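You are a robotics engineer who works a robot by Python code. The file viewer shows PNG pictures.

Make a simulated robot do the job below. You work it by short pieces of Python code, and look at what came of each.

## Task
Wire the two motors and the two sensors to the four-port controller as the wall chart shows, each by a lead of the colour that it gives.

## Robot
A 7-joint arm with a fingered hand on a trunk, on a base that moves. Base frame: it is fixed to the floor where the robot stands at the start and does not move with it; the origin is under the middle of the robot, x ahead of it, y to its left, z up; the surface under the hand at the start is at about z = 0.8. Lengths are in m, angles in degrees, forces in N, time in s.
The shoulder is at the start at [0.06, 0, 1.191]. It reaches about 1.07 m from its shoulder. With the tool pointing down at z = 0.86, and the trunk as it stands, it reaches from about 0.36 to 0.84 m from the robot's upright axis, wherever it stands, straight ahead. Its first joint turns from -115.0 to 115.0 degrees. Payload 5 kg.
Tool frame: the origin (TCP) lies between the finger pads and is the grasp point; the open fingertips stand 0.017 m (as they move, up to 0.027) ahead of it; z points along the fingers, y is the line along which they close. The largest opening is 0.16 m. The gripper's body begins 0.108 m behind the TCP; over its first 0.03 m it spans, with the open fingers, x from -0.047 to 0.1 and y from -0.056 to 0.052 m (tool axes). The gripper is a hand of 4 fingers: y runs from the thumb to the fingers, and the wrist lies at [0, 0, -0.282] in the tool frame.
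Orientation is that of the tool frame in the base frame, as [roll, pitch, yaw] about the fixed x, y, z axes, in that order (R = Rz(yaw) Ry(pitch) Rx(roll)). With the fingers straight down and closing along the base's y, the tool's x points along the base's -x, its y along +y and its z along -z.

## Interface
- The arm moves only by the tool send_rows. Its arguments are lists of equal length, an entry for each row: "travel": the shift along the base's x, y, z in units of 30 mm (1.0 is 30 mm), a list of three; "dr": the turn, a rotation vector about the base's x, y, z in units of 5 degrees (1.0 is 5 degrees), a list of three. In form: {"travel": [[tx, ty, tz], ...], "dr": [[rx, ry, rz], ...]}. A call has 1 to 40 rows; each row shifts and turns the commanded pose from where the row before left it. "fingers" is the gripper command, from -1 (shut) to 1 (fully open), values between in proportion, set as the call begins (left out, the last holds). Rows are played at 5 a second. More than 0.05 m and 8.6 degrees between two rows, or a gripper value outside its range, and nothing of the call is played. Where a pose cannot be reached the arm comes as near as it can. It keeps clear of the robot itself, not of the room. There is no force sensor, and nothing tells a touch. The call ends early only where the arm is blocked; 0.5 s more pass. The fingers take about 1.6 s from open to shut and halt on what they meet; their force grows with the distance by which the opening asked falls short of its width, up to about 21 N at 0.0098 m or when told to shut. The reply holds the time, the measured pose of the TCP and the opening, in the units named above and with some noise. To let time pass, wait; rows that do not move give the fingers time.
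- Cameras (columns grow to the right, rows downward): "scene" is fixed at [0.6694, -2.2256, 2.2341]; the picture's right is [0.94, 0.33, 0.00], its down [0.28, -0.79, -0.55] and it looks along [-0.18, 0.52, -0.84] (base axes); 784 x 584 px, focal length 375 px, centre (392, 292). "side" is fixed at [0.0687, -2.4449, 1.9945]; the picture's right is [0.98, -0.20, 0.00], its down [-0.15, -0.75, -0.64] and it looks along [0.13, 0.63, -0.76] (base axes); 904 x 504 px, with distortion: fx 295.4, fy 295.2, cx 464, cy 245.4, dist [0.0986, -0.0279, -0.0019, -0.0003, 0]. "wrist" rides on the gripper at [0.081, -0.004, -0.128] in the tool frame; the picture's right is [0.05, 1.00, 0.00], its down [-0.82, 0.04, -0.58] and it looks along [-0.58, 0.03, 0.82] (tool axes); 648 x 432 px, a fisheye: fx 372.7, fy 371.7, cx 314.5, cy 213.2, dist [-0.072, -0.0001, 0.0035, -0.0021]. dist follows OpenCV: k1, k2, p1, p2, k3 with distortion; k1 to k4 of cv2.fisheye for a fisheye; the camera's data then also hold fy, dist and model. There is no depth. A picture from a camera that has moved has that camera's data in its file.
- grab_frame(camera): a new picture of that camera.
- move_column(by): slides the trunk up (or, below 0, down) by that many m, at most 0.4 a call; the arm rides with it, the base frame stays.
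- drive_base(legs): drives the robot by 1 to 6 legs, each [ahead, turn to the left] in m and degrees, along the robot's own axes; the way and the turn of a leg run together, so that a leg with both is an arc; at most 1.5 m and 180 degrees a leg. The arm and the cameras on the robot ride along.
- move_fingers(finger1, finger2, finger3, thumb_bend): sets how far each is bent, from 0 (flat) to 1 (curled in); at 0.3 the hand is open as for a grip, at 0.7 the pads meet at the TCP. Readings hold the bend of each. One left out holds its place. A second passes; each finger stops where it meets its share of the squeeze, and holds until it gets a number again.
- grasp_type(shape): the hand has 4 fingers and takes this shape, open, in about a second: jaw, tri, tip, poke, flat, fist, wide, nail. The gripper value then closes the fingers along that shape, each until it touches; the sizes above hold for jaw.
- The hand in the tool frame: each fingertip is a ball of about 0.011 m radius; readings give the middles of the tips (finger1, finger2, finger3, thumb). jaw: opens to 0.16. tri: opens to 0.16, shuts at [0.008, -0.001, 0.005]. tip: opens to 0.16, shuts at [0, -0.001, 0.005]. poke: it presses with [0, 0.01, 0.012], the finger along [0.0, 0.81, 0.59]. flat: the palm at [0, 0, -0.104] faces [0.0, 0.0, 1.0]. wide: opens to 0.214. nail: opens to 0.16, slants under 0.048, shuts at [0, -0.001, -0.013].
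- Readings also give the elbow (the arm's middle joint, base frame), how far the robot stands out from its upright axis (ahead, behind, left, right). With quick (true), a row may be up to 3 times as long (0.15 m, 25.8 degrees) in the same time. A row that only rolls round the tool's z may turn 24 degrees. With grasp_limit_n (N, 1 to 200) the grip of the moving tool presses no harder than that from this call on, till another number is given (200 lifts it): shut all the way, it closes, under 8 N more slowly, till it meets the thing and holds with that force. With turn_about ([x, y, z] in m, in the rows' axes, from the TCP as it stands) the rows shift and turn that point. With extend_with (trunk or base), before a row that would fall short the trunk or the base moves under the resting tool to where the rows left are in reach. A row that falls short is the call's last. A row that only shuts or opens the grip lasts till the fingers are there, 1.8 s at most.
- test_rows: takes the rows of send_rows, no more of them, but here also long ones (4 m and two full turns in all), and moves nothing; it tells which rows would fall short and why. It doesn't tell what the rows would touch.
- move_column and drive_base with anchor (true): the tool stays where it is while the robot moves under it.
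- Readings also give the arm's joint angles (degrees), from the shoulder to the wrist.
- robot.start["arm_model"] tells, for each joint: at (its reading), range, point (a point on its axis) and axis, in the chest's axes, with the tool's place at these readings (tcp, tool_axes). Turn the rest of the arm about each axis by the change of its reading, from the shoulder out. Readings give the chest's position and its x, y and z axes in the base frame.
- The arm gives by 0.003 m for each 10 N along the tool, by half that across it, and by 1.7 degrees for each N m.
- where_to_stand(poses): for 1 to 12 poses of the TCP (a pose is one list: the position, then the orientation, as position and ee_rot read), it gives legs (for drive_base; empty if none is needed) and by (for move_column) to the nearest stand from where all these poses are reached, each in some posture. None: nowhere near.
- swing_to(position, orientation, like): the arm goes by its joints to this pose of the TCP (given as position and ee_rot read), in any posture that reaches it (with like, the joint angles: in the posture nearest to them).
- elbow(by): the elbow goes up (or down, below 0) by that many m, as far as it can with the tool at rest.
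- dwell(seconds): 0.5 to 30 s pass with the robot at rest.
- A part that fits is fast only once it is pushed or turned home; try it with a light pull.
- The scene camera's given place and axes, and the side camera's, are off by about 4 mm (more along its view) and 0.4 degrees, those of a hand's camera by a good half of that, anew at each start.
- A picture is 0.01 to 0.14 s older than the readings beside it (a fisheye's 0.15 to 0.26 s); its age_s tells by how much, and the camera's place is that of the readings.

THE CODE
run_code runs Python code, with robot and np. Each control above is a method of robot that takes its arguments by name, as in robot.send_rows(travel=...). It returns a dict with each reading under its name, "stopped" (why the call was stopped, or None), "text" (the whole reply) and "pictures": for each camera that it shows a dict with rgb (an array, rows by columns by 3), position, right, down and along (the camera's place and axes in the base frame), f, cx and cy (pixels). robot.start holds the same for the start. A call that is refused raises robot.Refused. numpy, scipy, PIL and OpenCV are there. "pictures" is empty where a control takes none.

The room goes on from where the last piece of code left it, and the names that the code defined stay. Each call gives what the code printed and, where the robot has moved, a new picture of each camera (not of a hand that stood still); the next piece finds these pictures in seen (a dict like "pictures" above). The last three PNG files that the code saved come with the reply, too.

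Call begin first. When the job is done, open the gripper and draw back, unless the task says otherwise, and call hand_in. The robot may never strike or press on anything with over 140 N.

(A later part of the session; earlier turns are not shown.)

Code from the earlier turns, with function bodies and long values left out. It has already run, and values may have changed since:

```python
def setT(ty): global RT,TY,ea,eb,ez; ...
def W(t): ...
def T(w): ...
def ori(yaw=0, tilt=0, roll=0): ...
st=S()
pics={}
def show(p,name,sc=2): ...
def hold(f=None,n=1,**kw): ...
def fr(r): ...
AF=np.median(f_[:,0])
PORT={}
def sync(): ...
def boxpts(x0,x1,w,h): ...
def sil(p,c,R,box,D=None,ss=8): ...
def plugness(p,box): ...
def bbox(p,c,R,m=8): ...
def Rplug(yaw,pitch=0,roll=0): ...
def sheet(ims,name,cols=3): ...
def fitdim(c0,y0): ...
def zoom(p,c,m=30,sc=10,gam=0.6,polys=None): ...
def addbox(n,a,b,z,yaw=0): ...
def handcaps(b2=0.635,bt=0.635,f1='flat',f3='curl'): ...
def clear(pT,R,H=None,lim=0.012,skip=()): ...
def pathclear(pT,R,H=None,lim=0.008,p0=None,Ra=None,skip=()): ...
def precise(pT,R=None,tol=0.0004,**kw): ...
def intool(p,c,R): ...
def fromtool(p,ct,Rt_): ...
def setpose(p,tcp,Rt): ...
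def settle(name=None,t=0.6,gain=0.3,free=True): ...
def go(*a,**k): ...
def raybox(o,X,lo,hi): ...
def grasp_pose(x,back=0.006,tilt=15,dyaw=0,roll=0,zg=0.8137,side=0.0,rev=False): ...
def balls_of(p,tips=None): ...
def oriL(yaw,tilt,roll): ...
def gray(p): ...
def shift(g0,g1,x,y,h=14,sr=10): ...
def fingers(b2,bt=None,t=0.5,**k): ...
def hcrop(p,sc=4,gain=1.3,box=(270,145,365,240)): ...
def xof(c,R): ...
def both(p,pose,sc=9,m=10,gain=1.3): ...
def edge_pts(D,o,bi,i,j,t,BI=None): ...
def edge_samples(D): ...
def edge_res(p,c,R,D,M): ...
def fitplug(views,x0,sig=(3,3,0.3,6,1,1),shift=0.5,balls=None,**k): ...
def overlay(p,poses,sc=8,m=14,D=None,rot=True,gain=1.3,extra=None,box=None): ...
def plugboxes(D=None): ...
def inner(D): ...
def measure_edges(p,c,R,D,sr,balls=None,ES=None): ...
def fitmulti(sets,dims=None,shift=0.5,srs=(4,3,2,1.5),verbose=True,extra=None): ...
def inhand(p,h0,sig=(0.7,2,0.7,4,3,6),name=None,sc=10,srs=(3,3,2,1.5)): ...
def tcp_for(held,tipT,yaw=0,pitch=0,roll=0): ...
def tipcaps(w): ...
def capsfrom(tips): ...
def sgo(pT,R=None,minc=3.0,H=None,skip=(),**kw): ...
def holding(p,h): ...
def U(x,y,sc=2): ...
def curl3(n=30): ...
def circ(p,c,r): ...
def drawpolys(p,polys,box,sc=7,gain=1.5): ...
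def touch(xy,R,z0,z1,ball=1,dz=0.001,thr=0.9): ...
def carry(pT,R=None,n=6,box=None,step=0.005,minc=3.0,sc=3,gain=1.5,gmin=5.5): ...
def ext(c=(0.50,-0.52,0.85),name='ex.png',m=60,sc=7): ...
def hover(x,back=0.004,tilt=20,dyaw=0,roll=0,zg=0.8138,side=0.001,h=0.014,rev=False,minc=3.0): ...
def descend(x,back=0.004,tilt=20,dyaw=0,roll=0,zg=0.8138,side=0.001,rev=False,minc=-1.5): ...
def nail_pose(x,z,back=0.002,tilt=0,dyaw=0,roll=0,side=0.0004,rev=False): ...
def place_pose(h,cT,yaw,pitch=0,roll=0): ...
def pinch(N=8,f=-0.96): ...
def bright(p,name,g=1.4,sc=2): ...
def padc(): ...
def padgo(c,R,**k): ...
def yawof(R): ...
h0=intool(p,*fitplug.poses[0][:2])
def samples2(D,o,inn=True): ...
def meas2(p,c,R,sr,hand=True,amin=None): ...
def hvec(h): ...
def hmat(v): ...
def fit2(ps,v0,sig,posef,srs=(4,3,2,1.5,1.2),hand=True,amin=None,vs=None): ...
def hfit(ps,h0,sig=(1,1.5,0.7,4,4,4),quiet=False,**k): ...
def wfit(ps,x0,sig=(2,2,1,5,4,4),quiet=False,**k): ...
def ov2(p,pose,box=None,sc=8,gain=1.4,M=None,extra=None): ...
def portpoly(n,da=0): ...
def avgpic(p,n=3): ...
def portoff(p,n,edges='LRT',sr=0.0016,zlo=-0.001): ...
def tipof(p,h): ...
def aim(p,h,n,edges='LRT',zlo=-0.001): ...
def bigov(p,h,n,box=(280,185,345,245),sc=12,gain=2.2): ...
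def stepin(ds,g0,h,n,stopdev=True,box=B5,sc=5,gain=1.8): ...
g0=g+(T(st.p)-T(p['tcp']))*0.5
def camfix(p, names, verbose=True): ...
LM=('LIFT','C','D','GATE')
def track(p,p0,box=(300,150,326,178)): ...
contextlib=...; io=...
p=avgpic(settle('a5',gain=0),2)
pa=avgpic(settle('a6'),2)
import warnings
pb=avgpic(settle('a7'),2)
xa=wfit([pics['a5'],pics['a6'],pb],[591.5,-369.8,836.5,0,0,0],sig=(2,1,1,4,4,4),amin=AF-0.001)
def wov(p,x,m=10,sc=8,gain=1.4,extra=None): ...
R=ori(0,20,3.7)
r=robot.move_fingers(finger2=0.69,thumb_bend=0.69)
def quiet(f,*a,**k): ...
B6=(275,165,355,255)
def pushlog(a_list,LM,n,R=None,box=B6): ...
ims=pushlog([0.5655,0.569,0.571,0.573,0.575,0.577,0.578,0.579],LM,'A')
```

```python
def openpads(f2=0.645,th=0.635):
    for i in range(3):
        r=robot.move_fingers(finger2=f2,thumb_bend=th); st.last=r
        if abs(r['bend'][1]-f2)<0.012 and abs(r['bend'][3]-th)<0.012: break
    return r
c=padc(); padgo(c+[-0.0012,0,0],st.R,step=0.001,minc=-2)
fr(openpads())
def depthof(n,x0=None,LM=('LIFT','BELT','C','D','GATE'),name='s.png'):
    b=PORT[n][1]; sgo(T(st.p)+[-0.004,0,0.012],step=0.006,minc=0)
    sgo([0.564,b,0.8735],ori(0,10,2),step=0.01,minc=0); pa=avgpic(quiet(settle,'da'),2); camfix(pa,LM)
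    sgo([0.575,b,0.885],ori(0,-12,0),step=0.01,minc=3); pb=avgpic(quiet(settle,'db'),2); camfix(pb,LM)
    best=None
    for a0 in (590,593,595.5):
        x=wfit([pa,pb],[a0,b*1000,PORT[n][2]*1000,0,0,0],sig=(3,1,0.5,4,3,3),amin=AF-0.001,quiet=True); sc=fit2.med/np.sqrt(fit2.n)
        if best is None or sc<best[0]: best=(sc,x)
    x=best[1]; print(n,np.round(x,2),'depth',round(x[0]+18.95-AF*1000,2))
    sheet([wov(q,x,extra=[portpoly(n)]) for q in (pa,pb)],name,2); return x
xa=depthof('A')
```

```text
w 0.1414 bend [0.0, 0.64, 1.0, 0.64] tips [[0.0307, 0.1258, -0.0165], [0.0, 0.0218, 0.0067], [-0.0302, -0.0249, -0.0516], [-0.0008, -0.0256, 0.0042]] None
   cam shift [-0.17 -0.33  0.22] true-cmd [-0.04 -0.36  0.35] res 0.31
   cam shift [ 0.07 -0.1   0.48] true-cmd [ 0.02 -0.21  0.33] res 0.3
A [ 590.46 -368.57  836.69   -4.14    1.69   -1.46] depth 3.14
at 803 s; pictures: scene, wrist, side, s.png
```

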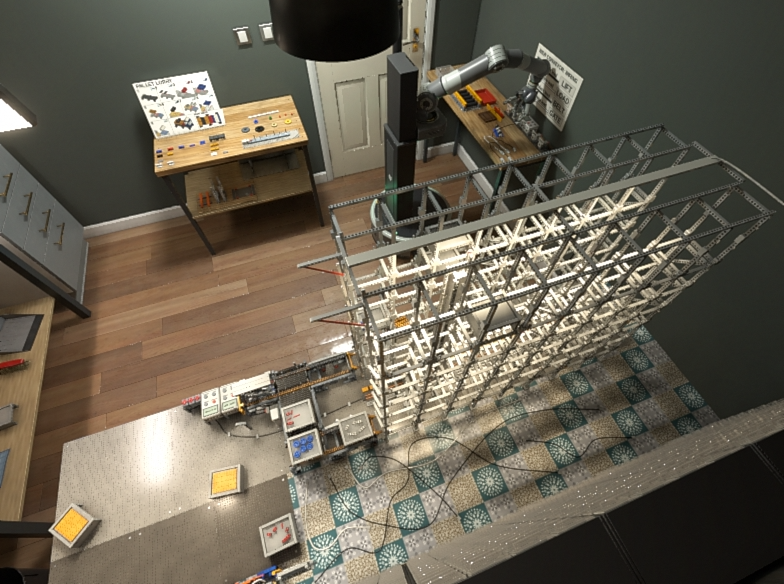

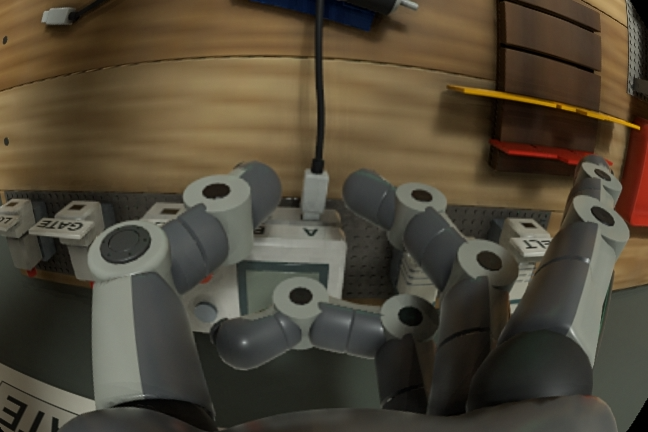

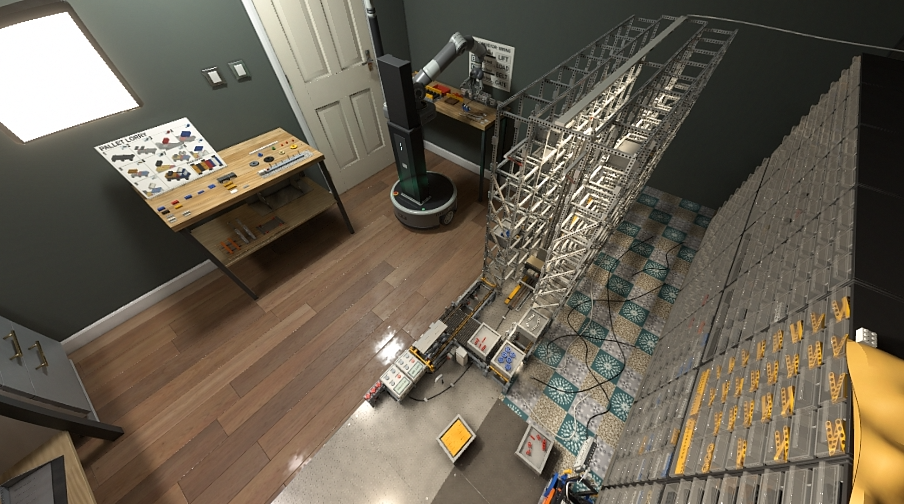

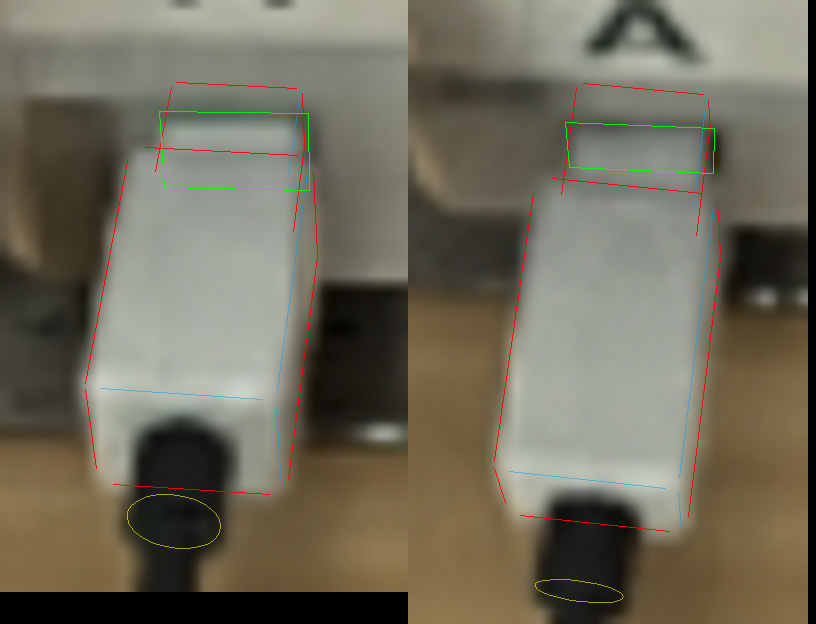

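```python
sgo([0.53,-0.40,0.95],ori(0,0,0),step=0.02)
r=hold(None,1,grasp_limit_n=200)
r=robot.grasp_type(shape='poke'); st.last=r; r=robot.dwell(seconds=1.0); st.last=r; fr(r); print(r['text'])
p=settle('pk'); show(p,'w.png',2); ext(c=(0.53,-0.40,0.98),m=45,sc=9)
```

```text
w 0.0 bend [0.81, 0.8, 0.81, 0.35] tips [[0.0298, 0.0142, -0.0394], [0.0004, 0.0138, -0.0386], [-0.0305, 0.0141, -0.0402], [-0.0005, 0.0, 0.0042]] None
clock: 807.2
position: [0.6635, 0.0273, 0.9502]
ee_rot: [-179.9, -0.2, -140.7]
grip_width: 0.0
shape: poke
bend: [0.81, 0.8, 0.81, 0.35]
fingertips: [[0.0298, 0.0142, -0.0394], [0.0004, 0.0138, -0.0386], [-0.0305, 0.0141, -0.0402], [-0.0005, 0.0, 0.0042]]
joint angles: [46.5, 36.5, 50.3, 96.6, -51.7, 73.1, -95.3]
elbow: [0.4343, -0.2538, 1.3859]
trunk travel left (down, up): [-0.7, 0.29]
robot x, y, heading: [0.1387, -0.299, 41.0]
stands out: [0.666, 0.302, 0.345, 0.345]
chest position: [0.1376, -0.2983, 1.0925]
chest axes: [[0.7577, 0.6526, -0.0001], [-0.6526, 0.7577, 0.0], [0.0001, 0.0, 1.0]]
pk T [ 0.5305 -0.3992  0.9499] dev [ 1.   1.5 -0.2] rot [-0.1  0.2 -0.1] f2 [0.0004, 0.0138, -0.0386] th [-0.0005, 0.0, 0.0042] J [46, 36, 50, 97, -52, 73, -95]
at 808 s; pictures: scene, wrist, side, w.png, ex.png
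```

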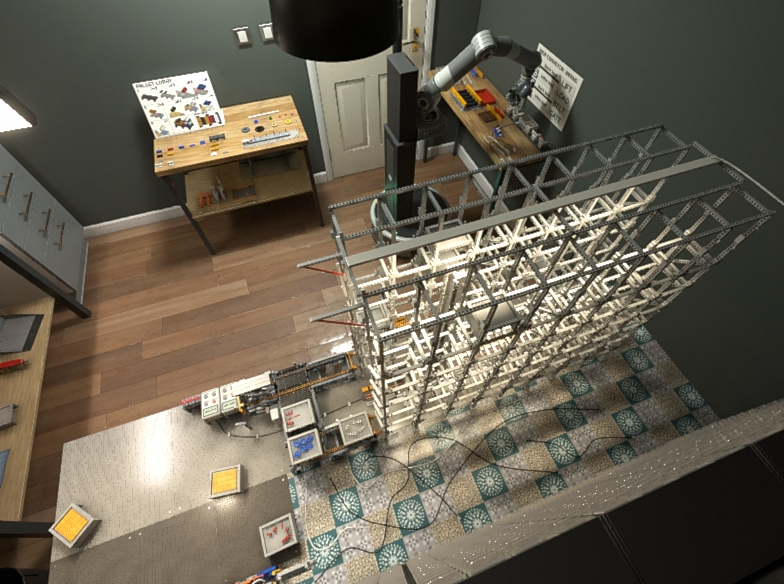

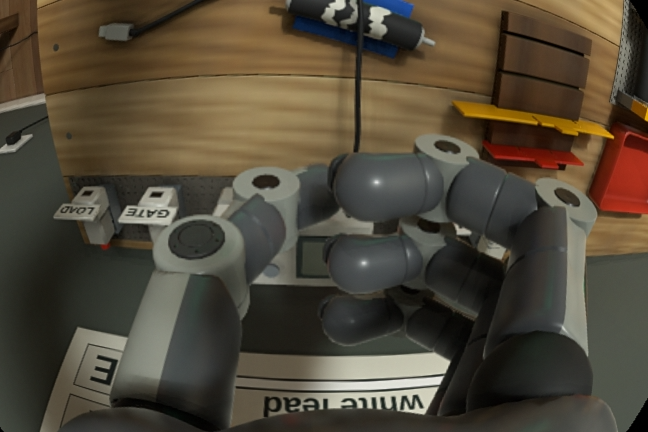

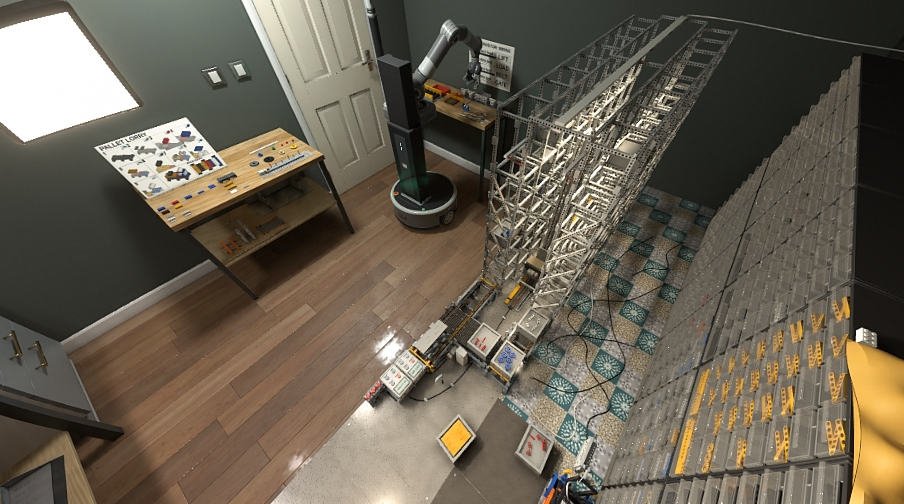

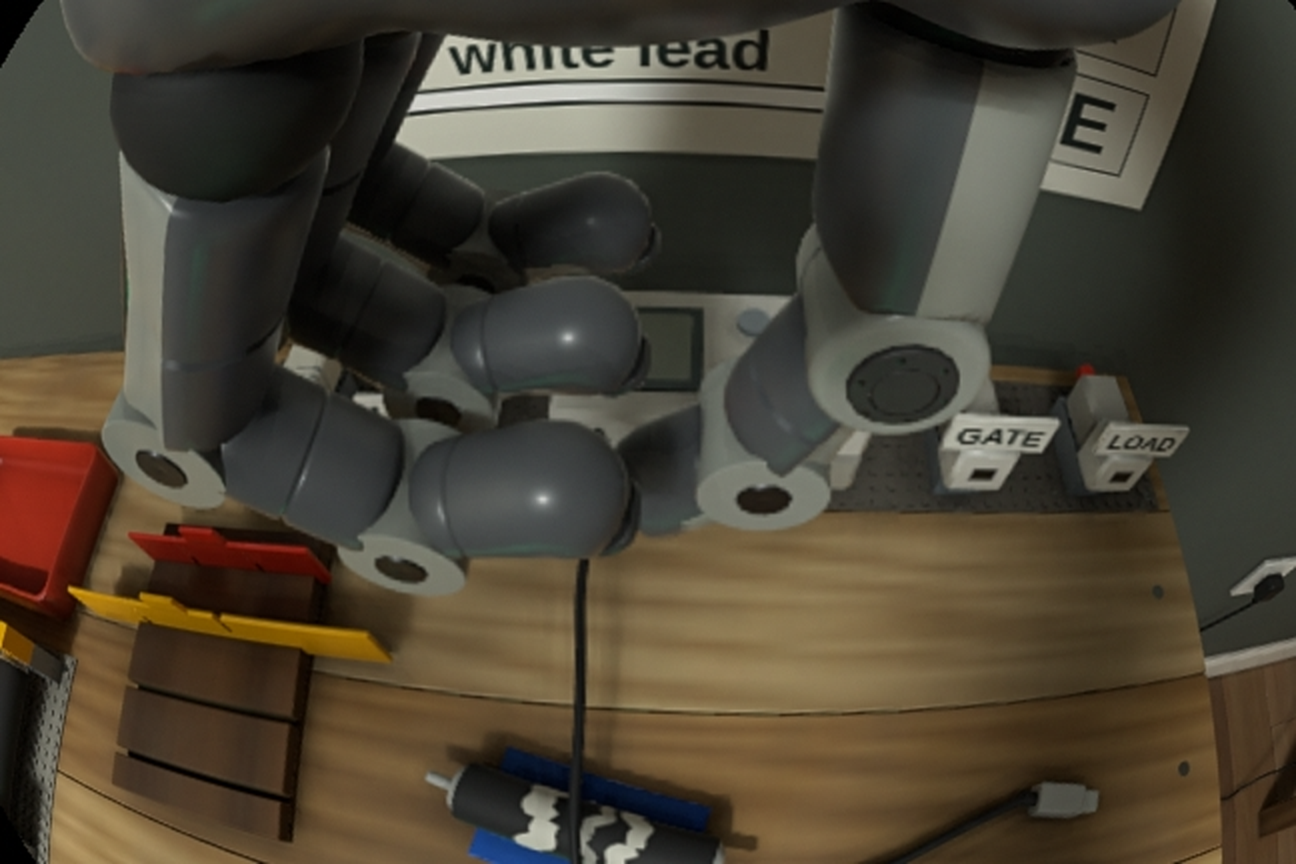

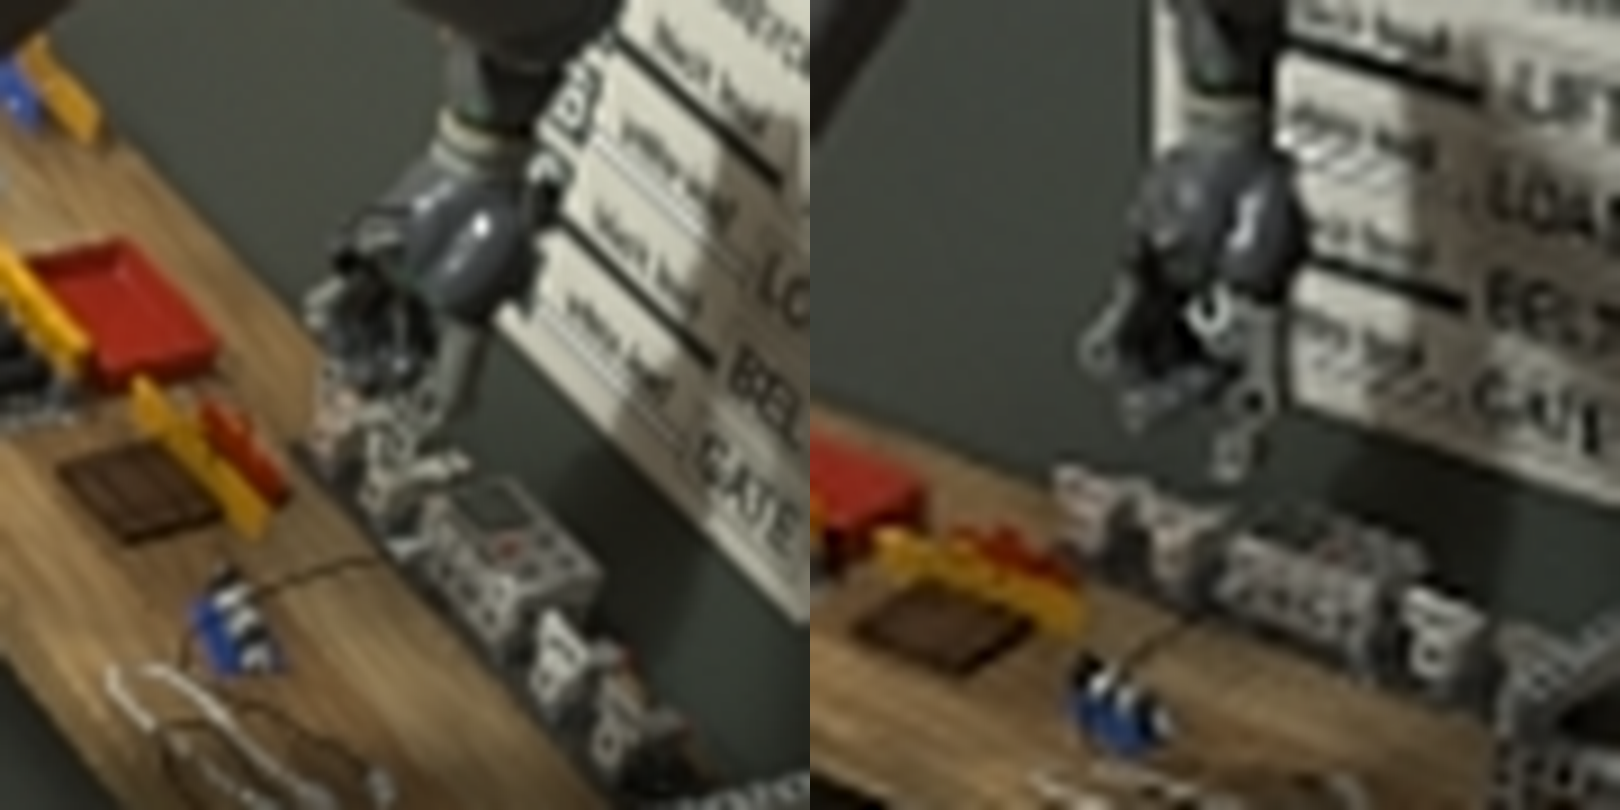

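```python
r=robot.grasp_type(shape='tip'); st.last=r
def setf(n=8,tol=0.015,**k):
    idx={'finger1':0,'finger2':1,'finger3':2,'thumb_bend':3}
    for i in range(n):
        r=robot.move_fingers(**k); st.last=r
        if all(abs(r['bend'][idx[a]]-v)<tol for a,v in k.items()): break
    print(i+1,end=' '); fr(r); return r
setf(n=25,finger1=0,finger2=0.69,finger3=1.0,thumb_bend=0.0)
def capsfrom(tips):
    t=np.array(tips); y2=t[1,1]; yt=t[3,1]; dz2=t[1,2]-0.006; dzt=t[3,2]-0.004
    C={'f2':[([0,y2,0.006+dz2],0.011),([0,y2+0.020,-0.013+dz2],0.0115),([0,0.055+(y2-0.019)*0.55,-0.049],0.0125),([0,0.045,-0.11],0.014)],
       'th':[([0,yt,0.004+dzt],0.013),([0,yt-0.010,-0.019+dzt],0.0135),([0,-0.056+(yt+0.021)*0.55,-0.052],0.0155),([0,-0.04,-0.115],0.016)],
       'palm':[([-0.025,0,-0.135],0.031),([0.03,0,-0.135],0.031),([0.081,-0.004,-0.128],0.022)],'palm2':[([0,-0.03,-0.135],0.035),([0,0.03,-0.135],0.035)],'arm':[([0,0,-0.15],0.045),([0,0,-0.30],0.06)]}
    if yt<-0.08: C['th']=[([0,yt,t[3,2]],0.0135),([0,-0.04,-0.115],0.017)]
    if y2>0.08: C['f2']=[([0,y2,t[1,2]],0.0115),([0,0.045,-0.11],0.015)]
    for nm,x,k in [('f1',0.03,0),('f3',-0.03,2)]:
        C[nm]=[([x,t[k,1],t[k,2]],0.0115),([x,0.045,-0.11],0.014)] if t[k,1]>0.05 else [([x,-0.025,-0.053],0.012),([x,0.003,-0.041],0.0115),([x,0.042,-0.05],0.0125),([x,0.045,-0.11],0.014)]
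    pts=[];rs=[];ns=[]
    for n,c in C.items():
        for (p0,r0),(p1,r1) in zip(c[:-1],c[1:]):
            k=int(np.ceil(np.linalg.norm(np.subtract(p1,p0))/0.003))
            for t_ in np.linspace(0,1,k+1): pts.append(np.array(p0)*(1-t_)+np.array(p1)*t_); rs.append(r0*(1-t_)+r1*t_); ns.append(n)
    return np.array(pts),np.array(rs),np.array(ns)
F2=np.array([0,st.last['fingertips'][1][1],0.006]); print(F2)
def f2go(c,R,**k): return sgo(np.asarray(c)-T(R@F2),R,**k)
R=ori(0,15,4)
bb=-0.3685
f2go([0.558,bb,0.875],R,step=0.02); f2go([0.558,bb,0.845],R,step=0.01,minc=1)
p=settle('pu0'); show(p,'w.png',2)
```

```text
25 w 0.2316 bend [0.0, 0.69, 1.0, 0.24] tips [[0.0302, 0.1259, -0.0161], [-0.0005, 0.0128, 0.0066], [-0.0307, -0.0252, -0.0533], [-0.0004, -0.1178, -0.012]] None
[0.     0.0128 0.006 ]
pu0 T [ 0.5566 -0.3821  0.8498] dev [ 0.4 -0.9 -0.1] rot [-0.3 -0.  -0.2] f2 [0.0004, 0.0115, 0.0062] th [-0.0002, -0.1169, -0.0121] J [47, 40, 46, 110, -53, 37, -74]
at 840 s; pictures: scene, wrist, side, w.png
```

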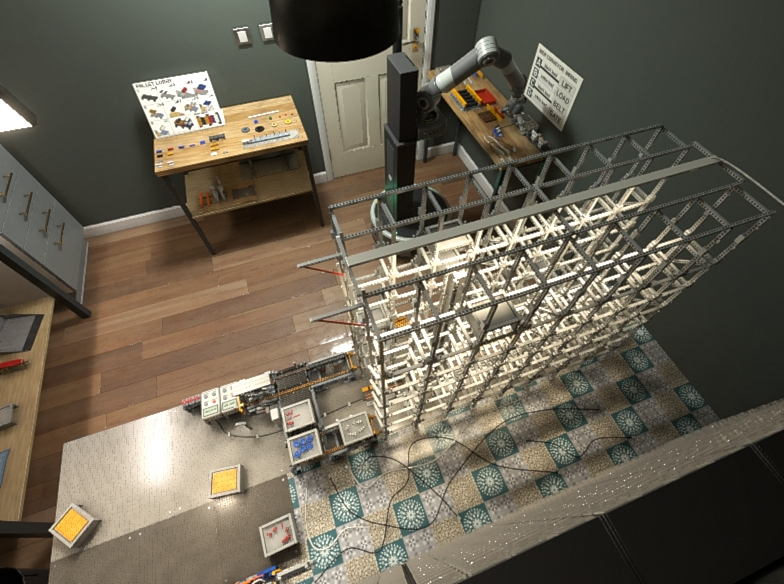

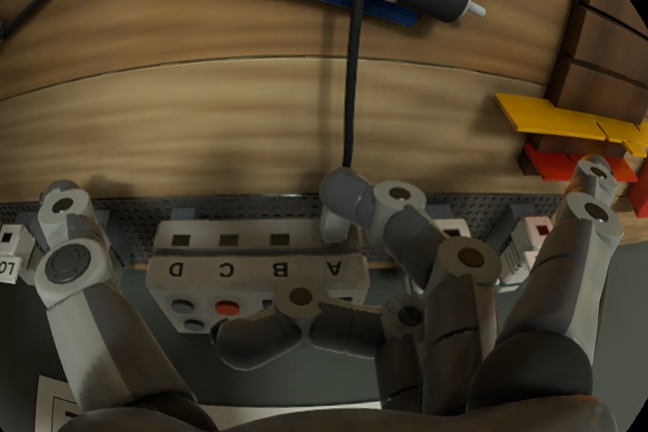

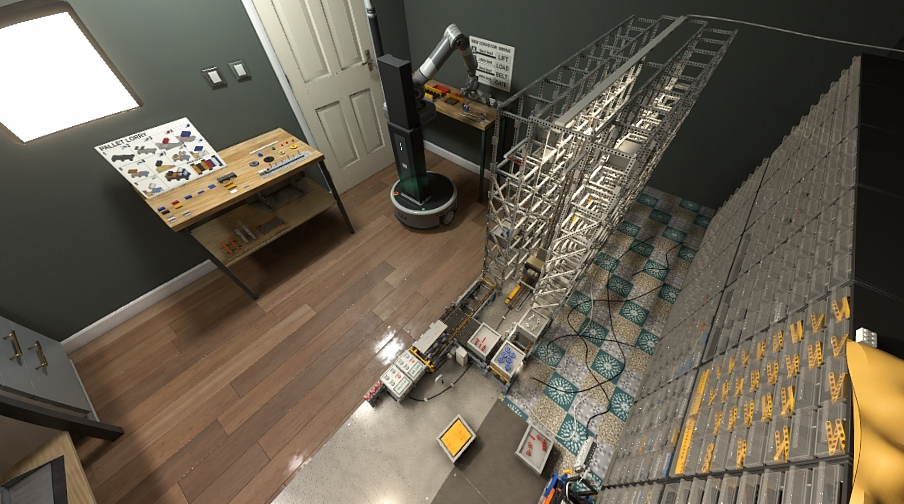

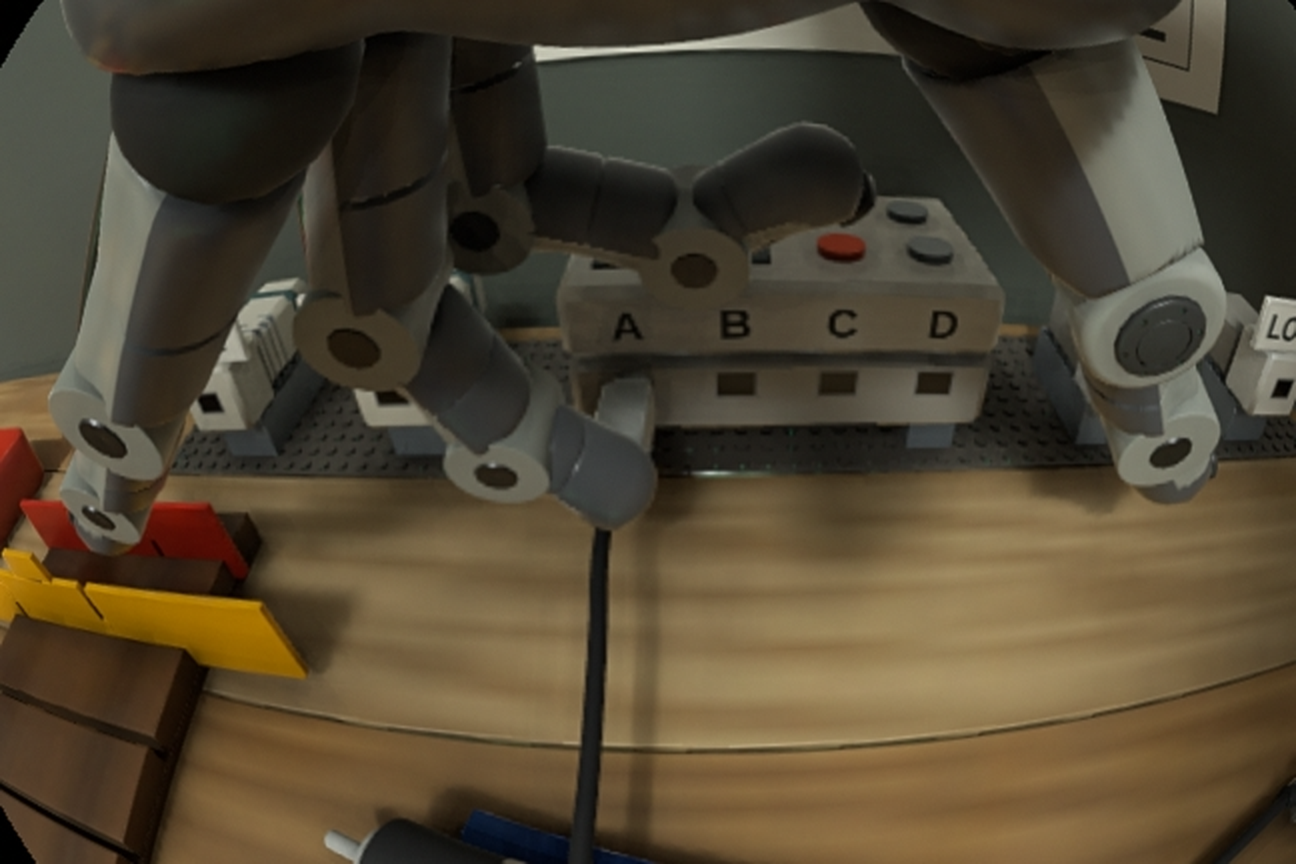

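```python
F2=np.array([0,0.012,0.006])
def fpush(n,a_list,b,z,LM,lim=3.8,box=(295,165,375,255),R=None):
    ims=[]
    for a in a_list:
        quiet(f2go,[a,b,z],R if R is not None else st.R,step=0.001,minc=-1)
        p=avgpic(quiet(settle,'i',gain=0,t=0.5),1); camfix(p,LM,False); t=st.last['fingertips']; d=T(p['tcp']-st.p)*1000
        print(a,'true-cmd',np.round(d,2),'tip',t[1],'tip a',round(T(p['tcp']+p['Rt']@np.array(t[1]))[0]*1000,1)); ims.append(ov2(p,(W(PORT[n]-[0.01085,0,0]),Rplug(0)),box=box,sc=4,gain=1.5))
        if d[0]<-lim: break
    return ims
f2go([0.559,-0.3688,0.8385],R,step=0.002,minc=1)
ims=fpush('A',[0.563,0.567,0.570,0.572,0.574,0.576,0.578,0.580],-0.3688,0.8385,('LIFT','B','C','D')); sheet(ims,'s.png',4)
```

```text
0.563 true-cmd [-0.73 -0.13  0.44] tip [0.0004, 0.0115, 0.0062] tip a 561.9
0.567 true-cmd [-1.47  0.14  1.01] tip [0.0004, 0.0115, 0.0062] tip a 565.2
0.57 true-cmd [-1.52 -0.05  1.19] tip [-0.0002, 0.0121, 0.007] tip a 568.9
0.572 true-cmd [-2.68 -0.21  0.22] tip [-0.0001, 0.0131, 0.0047] tip a 569.0
0.574 true-cmd [-3.95 -0.85  0.1 ] tip [0.0005, 0.0139, 0.005] tip a 569.3
at 854 s; pictures: scene, wrist, side, s.png
```

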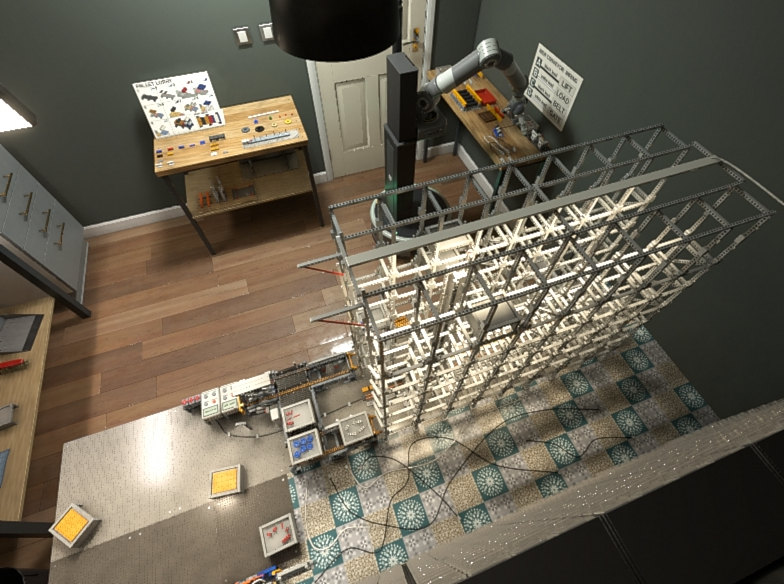

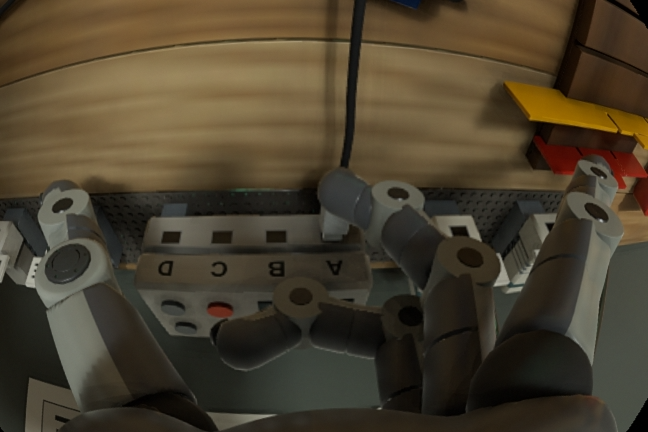

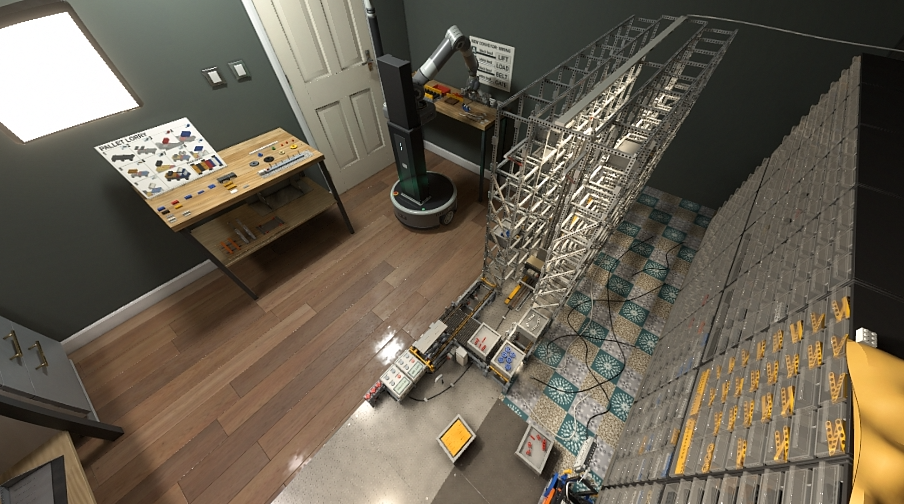

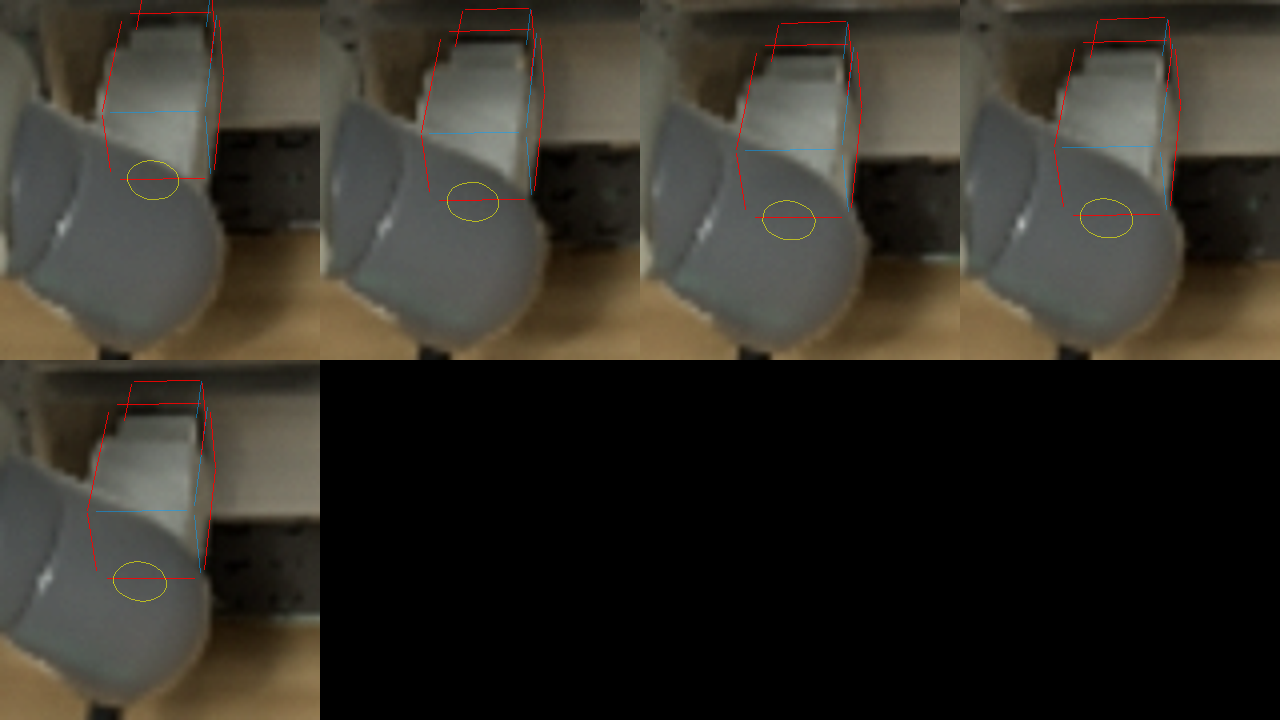

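```python
f2go([0.569,-0.3688,0.8385],R,step=0.001,minc=-1); f2go([0.560,-0.3688,0.845],R,step=0.002,minc=-1)
f2go([0.552,-0.365,0.865],R,step=0.005)
setf(finger2=0.55)
xa=depthof('A',LM=('LIFT','B','C','D'))
# side view
sgo([0.565,-0.40,0.90],ori(35,0,0),step=0.02); sgo([0.578,-0.385,0.878],ori(55,8,0),step=0.01)
pc=avgpic(settle('dc'),2); camfix(pc,('B','C','D')); 
sheet([zoom(pc,W(xa[:3]/1000),m=45,sc=9),wov(pc,xa,extra=[portpoly('A')])],'z.png',2); show(pc,'w.png',2)
```

```text
2 w 0.2315 bend [0.0, 0.55, 1.0, 0.3] tips [[0.0302, 0.1259, -0.0161], [0.0002, 0.0409, 0.0052], [-0.0307, -0.0252, -0.0533], [-0.0002, -0.1169, -0.0121]] None
   cam shift [-0.01  0.13  0.26] true-cmd [-0.02  0.08  0.06] res 0.07
   cam shift [-0.34 -0.2   0.62] true-cmd [-0.3  -0.03  0.68] res 0.21
A [ 588.19 -367.51  836.11   -4.55    1.45    4.81] depth 0.87
clear {'th/buttons': 1.5, 'th/ctrl': 6.5}
Traceback (most recent call last):
  File "code122", line 7, in <module>
    sgo([0.565,-0.40,0.90],ori(35,0,0),step=0.02); sgo([0.578,-0.385,0.878],ori(55,8,0),step=0.01)
                                                   ~~~^^^^^^^^^^^^^^^^^^^^^^^^^^^^^^^^^^^^^^^^^^^^
  File "code45", line 18, in sgo
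    if c and min(c.values())<minc: raise RuntimeError('too close')
                                   ^^^^^^^^^^^^^^^^^^^^^^^^^^^^^^^
RuntimeError: too close
at 867 s; pictures: scene, wrist, side, s.png
```

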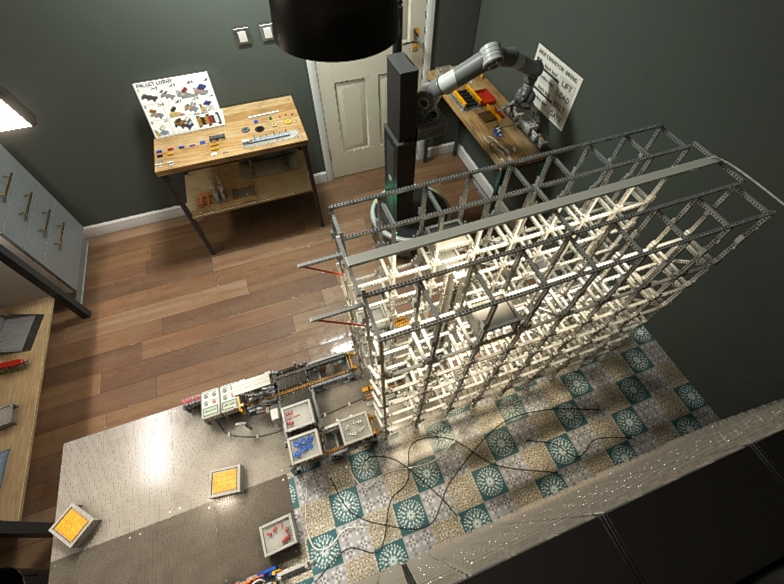

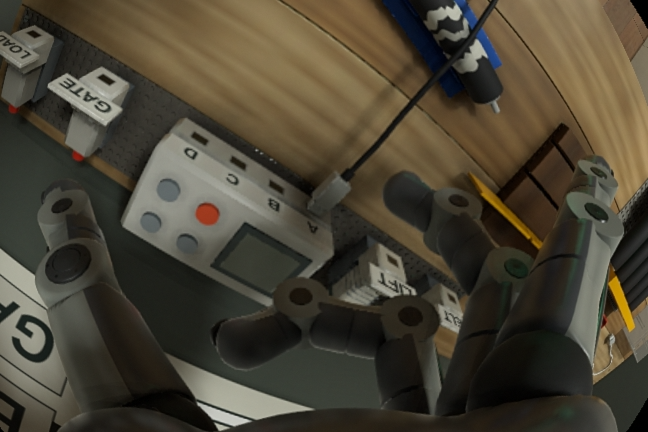

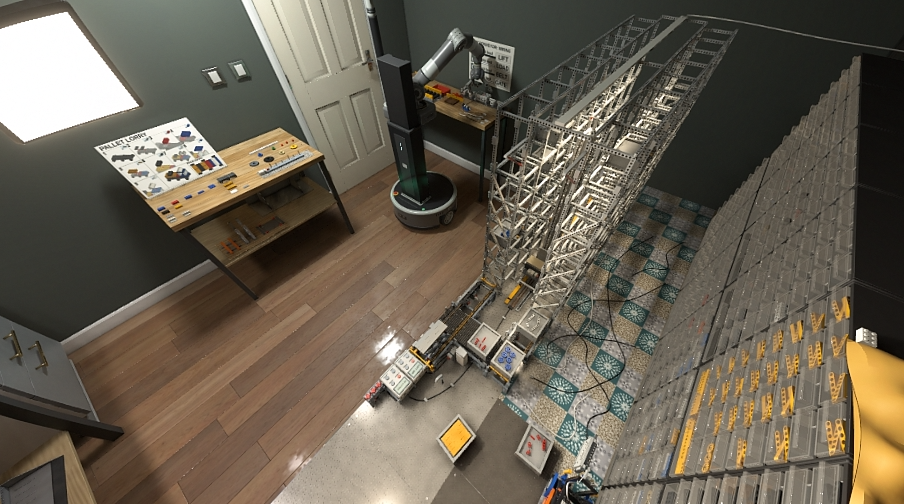

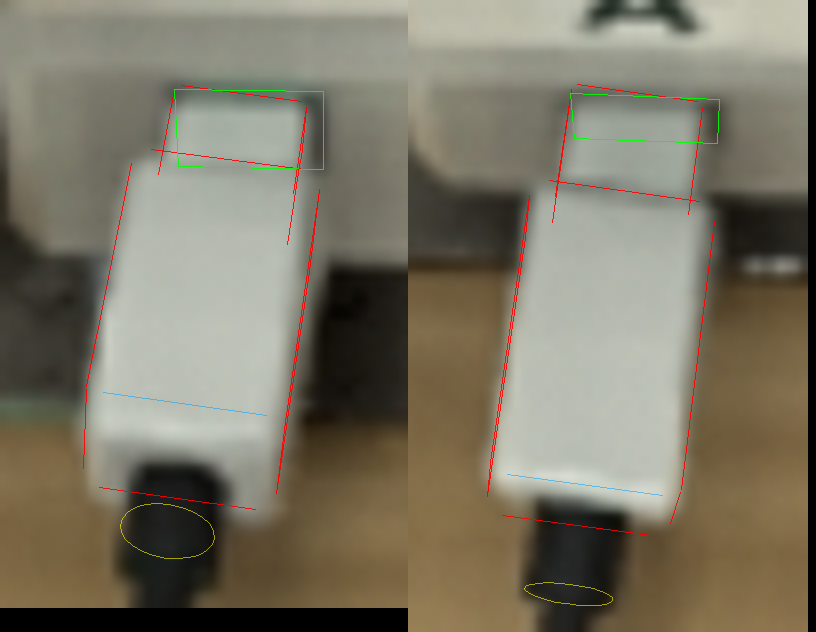

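```python
pc=avgpic(settle('dc'),3); camfix(pc,('B','C','D','GATE'))
V=[pics['da'],pics['db'],pc]
xa=wfit(V,[589.5,-368,833.5,-5,10,0],sig=(3,1,2,4,5,4),amin=AF-0.001); print('tip',(T(W(xa[:3]/1000)+Rplug(*xa[3:])@[0.01895,0,0])-PORT['A'])*1000)
sheet([wov(q,xa,extra=[portpoly('A')],sc=9) for q in V]+[zoom(pc,W(xa[:3]/1000),m=32,sc=9)],'s.png',4)
```

```text
dc T [ 0.5649 -0.3996  0.9001] dev [-0.2  0.9  0.1] rot [-0.1 -0.1  0. ] f2 [0.0002, 0.0409, 0.0052] th [-0.0002, -0.1169, -0.0121] J [44, 46, 50, 92, -59, 72, -126]
   cam shift [-0.29 -1.03  0.69] true-cmd [-0.32 -0.86  0.71] res 0.25
world abz,yaw,pitch,roll [ 589.6  -367.48  833.51   -5.68   12.55    1.51] sd [0.17 0.06 0.29 0.38 1.42 0.88] n 129 med 0.28
tip [1.73739337 0.49502144 1.10692898]
at 868 s; pictures: scene, wrist, side
```

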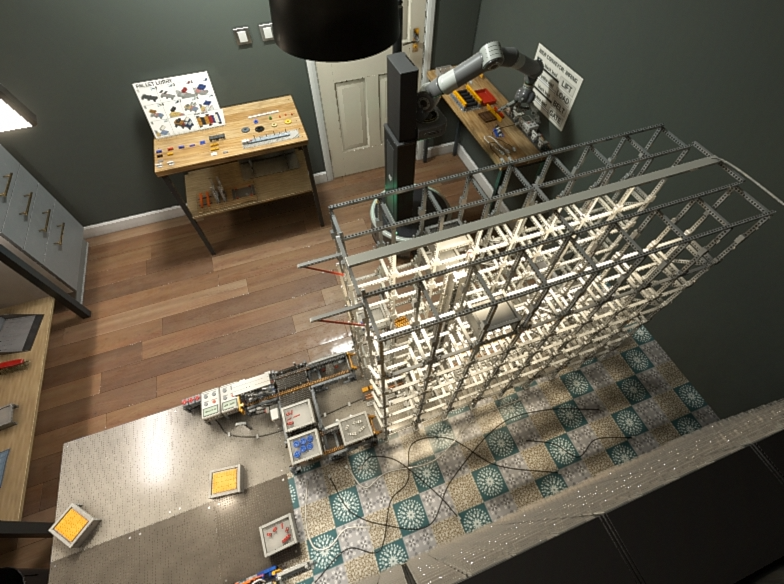

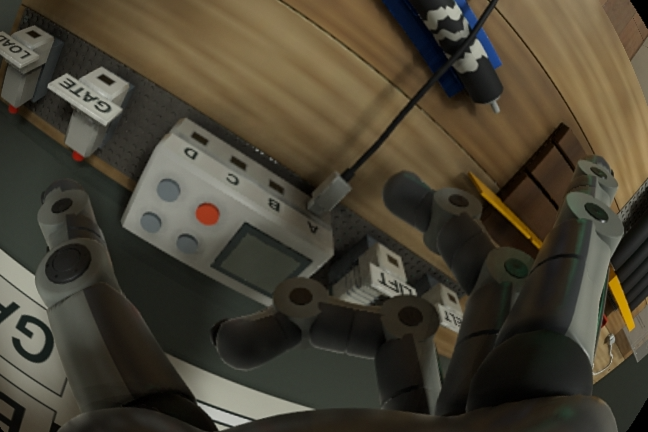

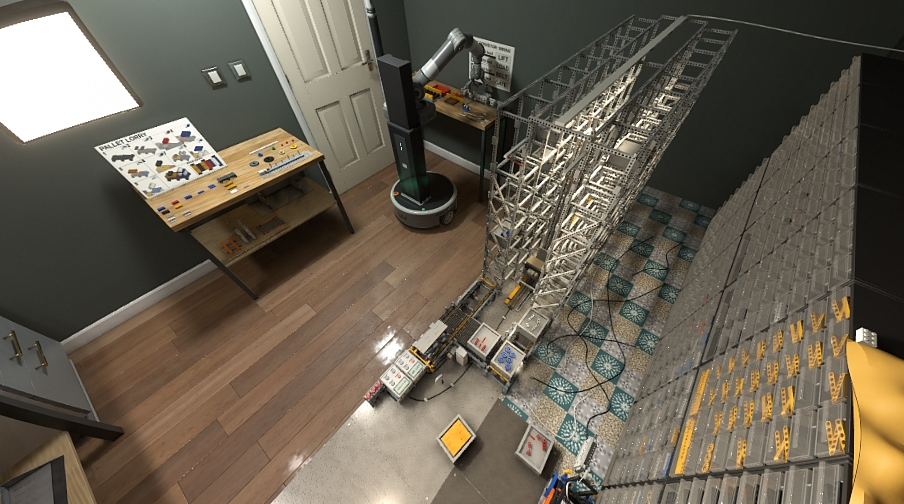

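```python
sgo([0.545,-0.38,0.92],ori(0,10,0),step=0.02)
r=robot.grasp_type(shape='tip'); st.last=r; r=hold(-0.70,3,grasp_limit_n=14); fr(r)
setf(n=25,finger1=0,finger3=1.0)
def around(x,back,up,tilt,dyaw=0,roll=3.7):
    Rp=Rplug(*x[3:5]); c=T(W(np.array(x[:3])/1000)+Rp@np.array([-back,0.0005,up]))
    Rh=Rp@RT.T@ori(dyaw,tilt,roll); return c,Rh
c,R=around(xa,0.0065,0.001,15)
padgo(c+[-0.006,0,0.022],R,step=0.015,astep=4); padgo(c,R,step=0.004,minc=1)
p=avgpic(settle('r0',gain=0),2); camfix(p,LM)
xa2=wfit([p],xa,sig=(1,1,1,2,3,3),amin=AF-0.001); h0=intool(p,W(xa2[:3]/1000),Rplug(*xa2[3:])); print(hvec(h0))
ov2(p,fromtool(p,*h0),box=(270,150,360,240),sc=9,extra=[portpoly('A')]).save('s.png')
```

```text
w 0.0244 bend [0.02, 0.64, 0.02, 0.64] tips [[0.0304, 0.1235, -0.0128], [0.0, 0.0213, 0.0059], [-0.0303, 0.1227, -0.0126], [0.0, -0.0255, 0.0044]] None
18 w 0.1379 bend [0.01, 0.64, 1.0, 0.64] tips [[0.0299, 0.1235, -0.0147], [0.0, 0.0213, 0.0059], [-0.0297, -0.0253, -0.052], [0.0, -0.0255, 0.0044]] None
clear {'f1/red': -4.1}
Traceback (most recent call last):
  File "code124", line 9, in <module>
    padgo(c+[-0.006,0,0.022],R,step=0.015,astep=4); padgo(c,R,step=0.004,minc=1)
                                                    ~~~~~^^^^^^^^^^^^^^^^^^^^^^^
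  File "code96", line 3, in padgo
    def padgo(c,R,**k): return sgo(np.asarray(c)-T(R@np.array([0,0,0.005])),R,**k)
                               ~~~^^^^^^^^^^^^^^^^^^^^^^^^^^^^^^^^^^^^^^^^^^^^^^^^
  File "code45", line 18, in sgo
    if c and min(c.values())<minc: raise RuntimeError('too close')
                                   ^^^^^^^^^^^^^^^^^^^^^^^^^^^^^^^
RuntimeError: too close
at 896 s; pictures: scene, wrist, side
```

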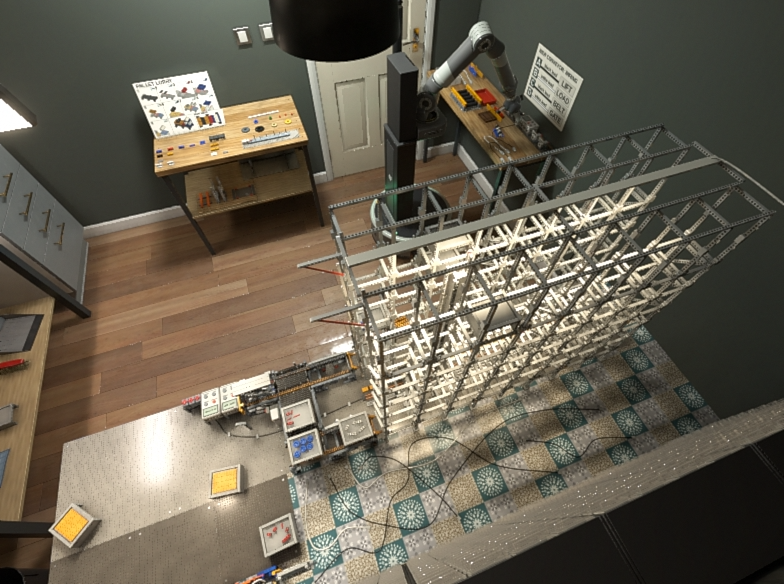

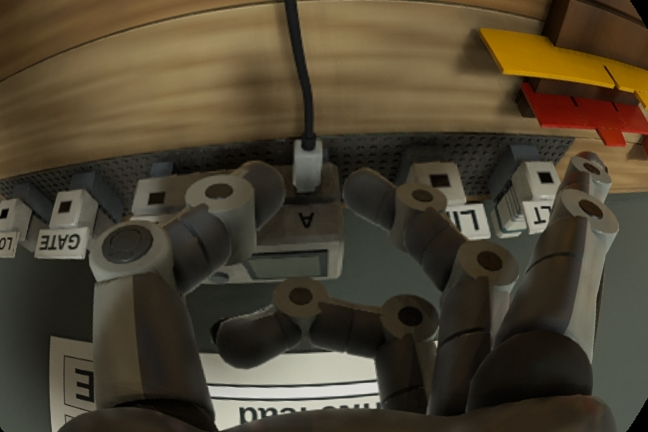

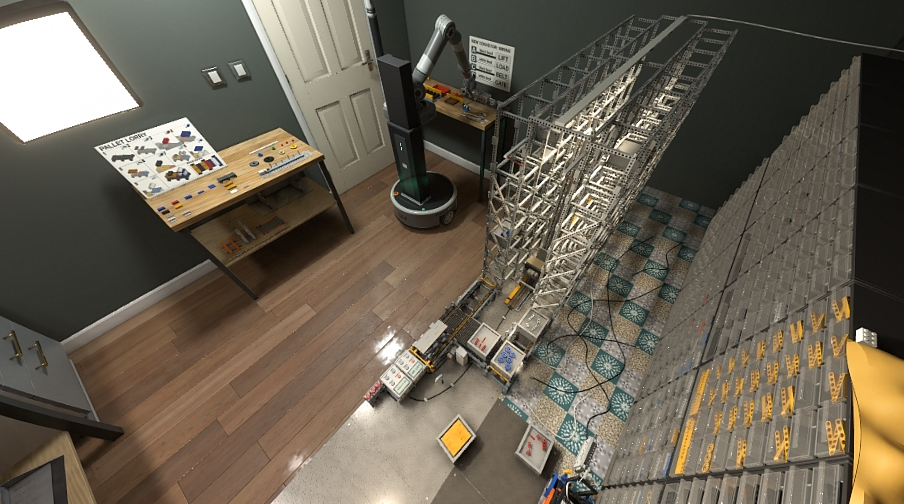

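```python
c,R=around(xa,0.0065,0.001,10,dyaw=2,roll=6)
print(clear(c-T(R@[0,0,0.005]),R,capsfrom(st.last['fingertips'])))
padgo(c+[-0.004,0,0.016],R,step=0.015,astep=4); padgo(c,R,step=0.004,minc=1)
p=avgpic(settle('r0',gain=0),2); camfix(p,LM)
xa2=wfit([p],xa,sig=(1,1,1,2,3,3),amin=AF-0.001); h0=intool(p,W(xa2[:3]/1000),Rplug(*xa2[3:])); print(hvec(h0))
ov2(p,fromtool(p,*h0),box=(270,150,360,240),sc=9,extra=[portpoly('A')]).save('s.png')
```

```text
{'f2/ctrl': 11.5, 'f3/ctrl': 10.1, 'th/ctrl': 11.5, 'f1/red': 2.9}
clear {'f1/red': 2.9}
r0 T [ 0.5815 -0.3665  0.8384] dev [0.6 0.4 1.5] rot [-0.1 -0.2 -0.1] f2 [0.0, 0.0213, 0.0059] th [0.0, -0.0255, 0.0044] J [43, 40, 41, 113, -60, 23, -55]
   cam shift [ 0.   -0.39 -0.05] true-cmd [ 0.32 -0.18  0.7 ] res 0.0
world abz,yaw,pitch,roll [ 588.4  -368.56  834.1    -5.94   11.17    0.07] sd [0.64 0.05 0.46 0.3  1.17 0.84] n 44 med 0.21
[ -4.82413539  -1.78336616   6.50304096 -11.34226487  -2.31898418  -5.86588466]
at 899 s; pictures: scene, wrist, side, s.png
```

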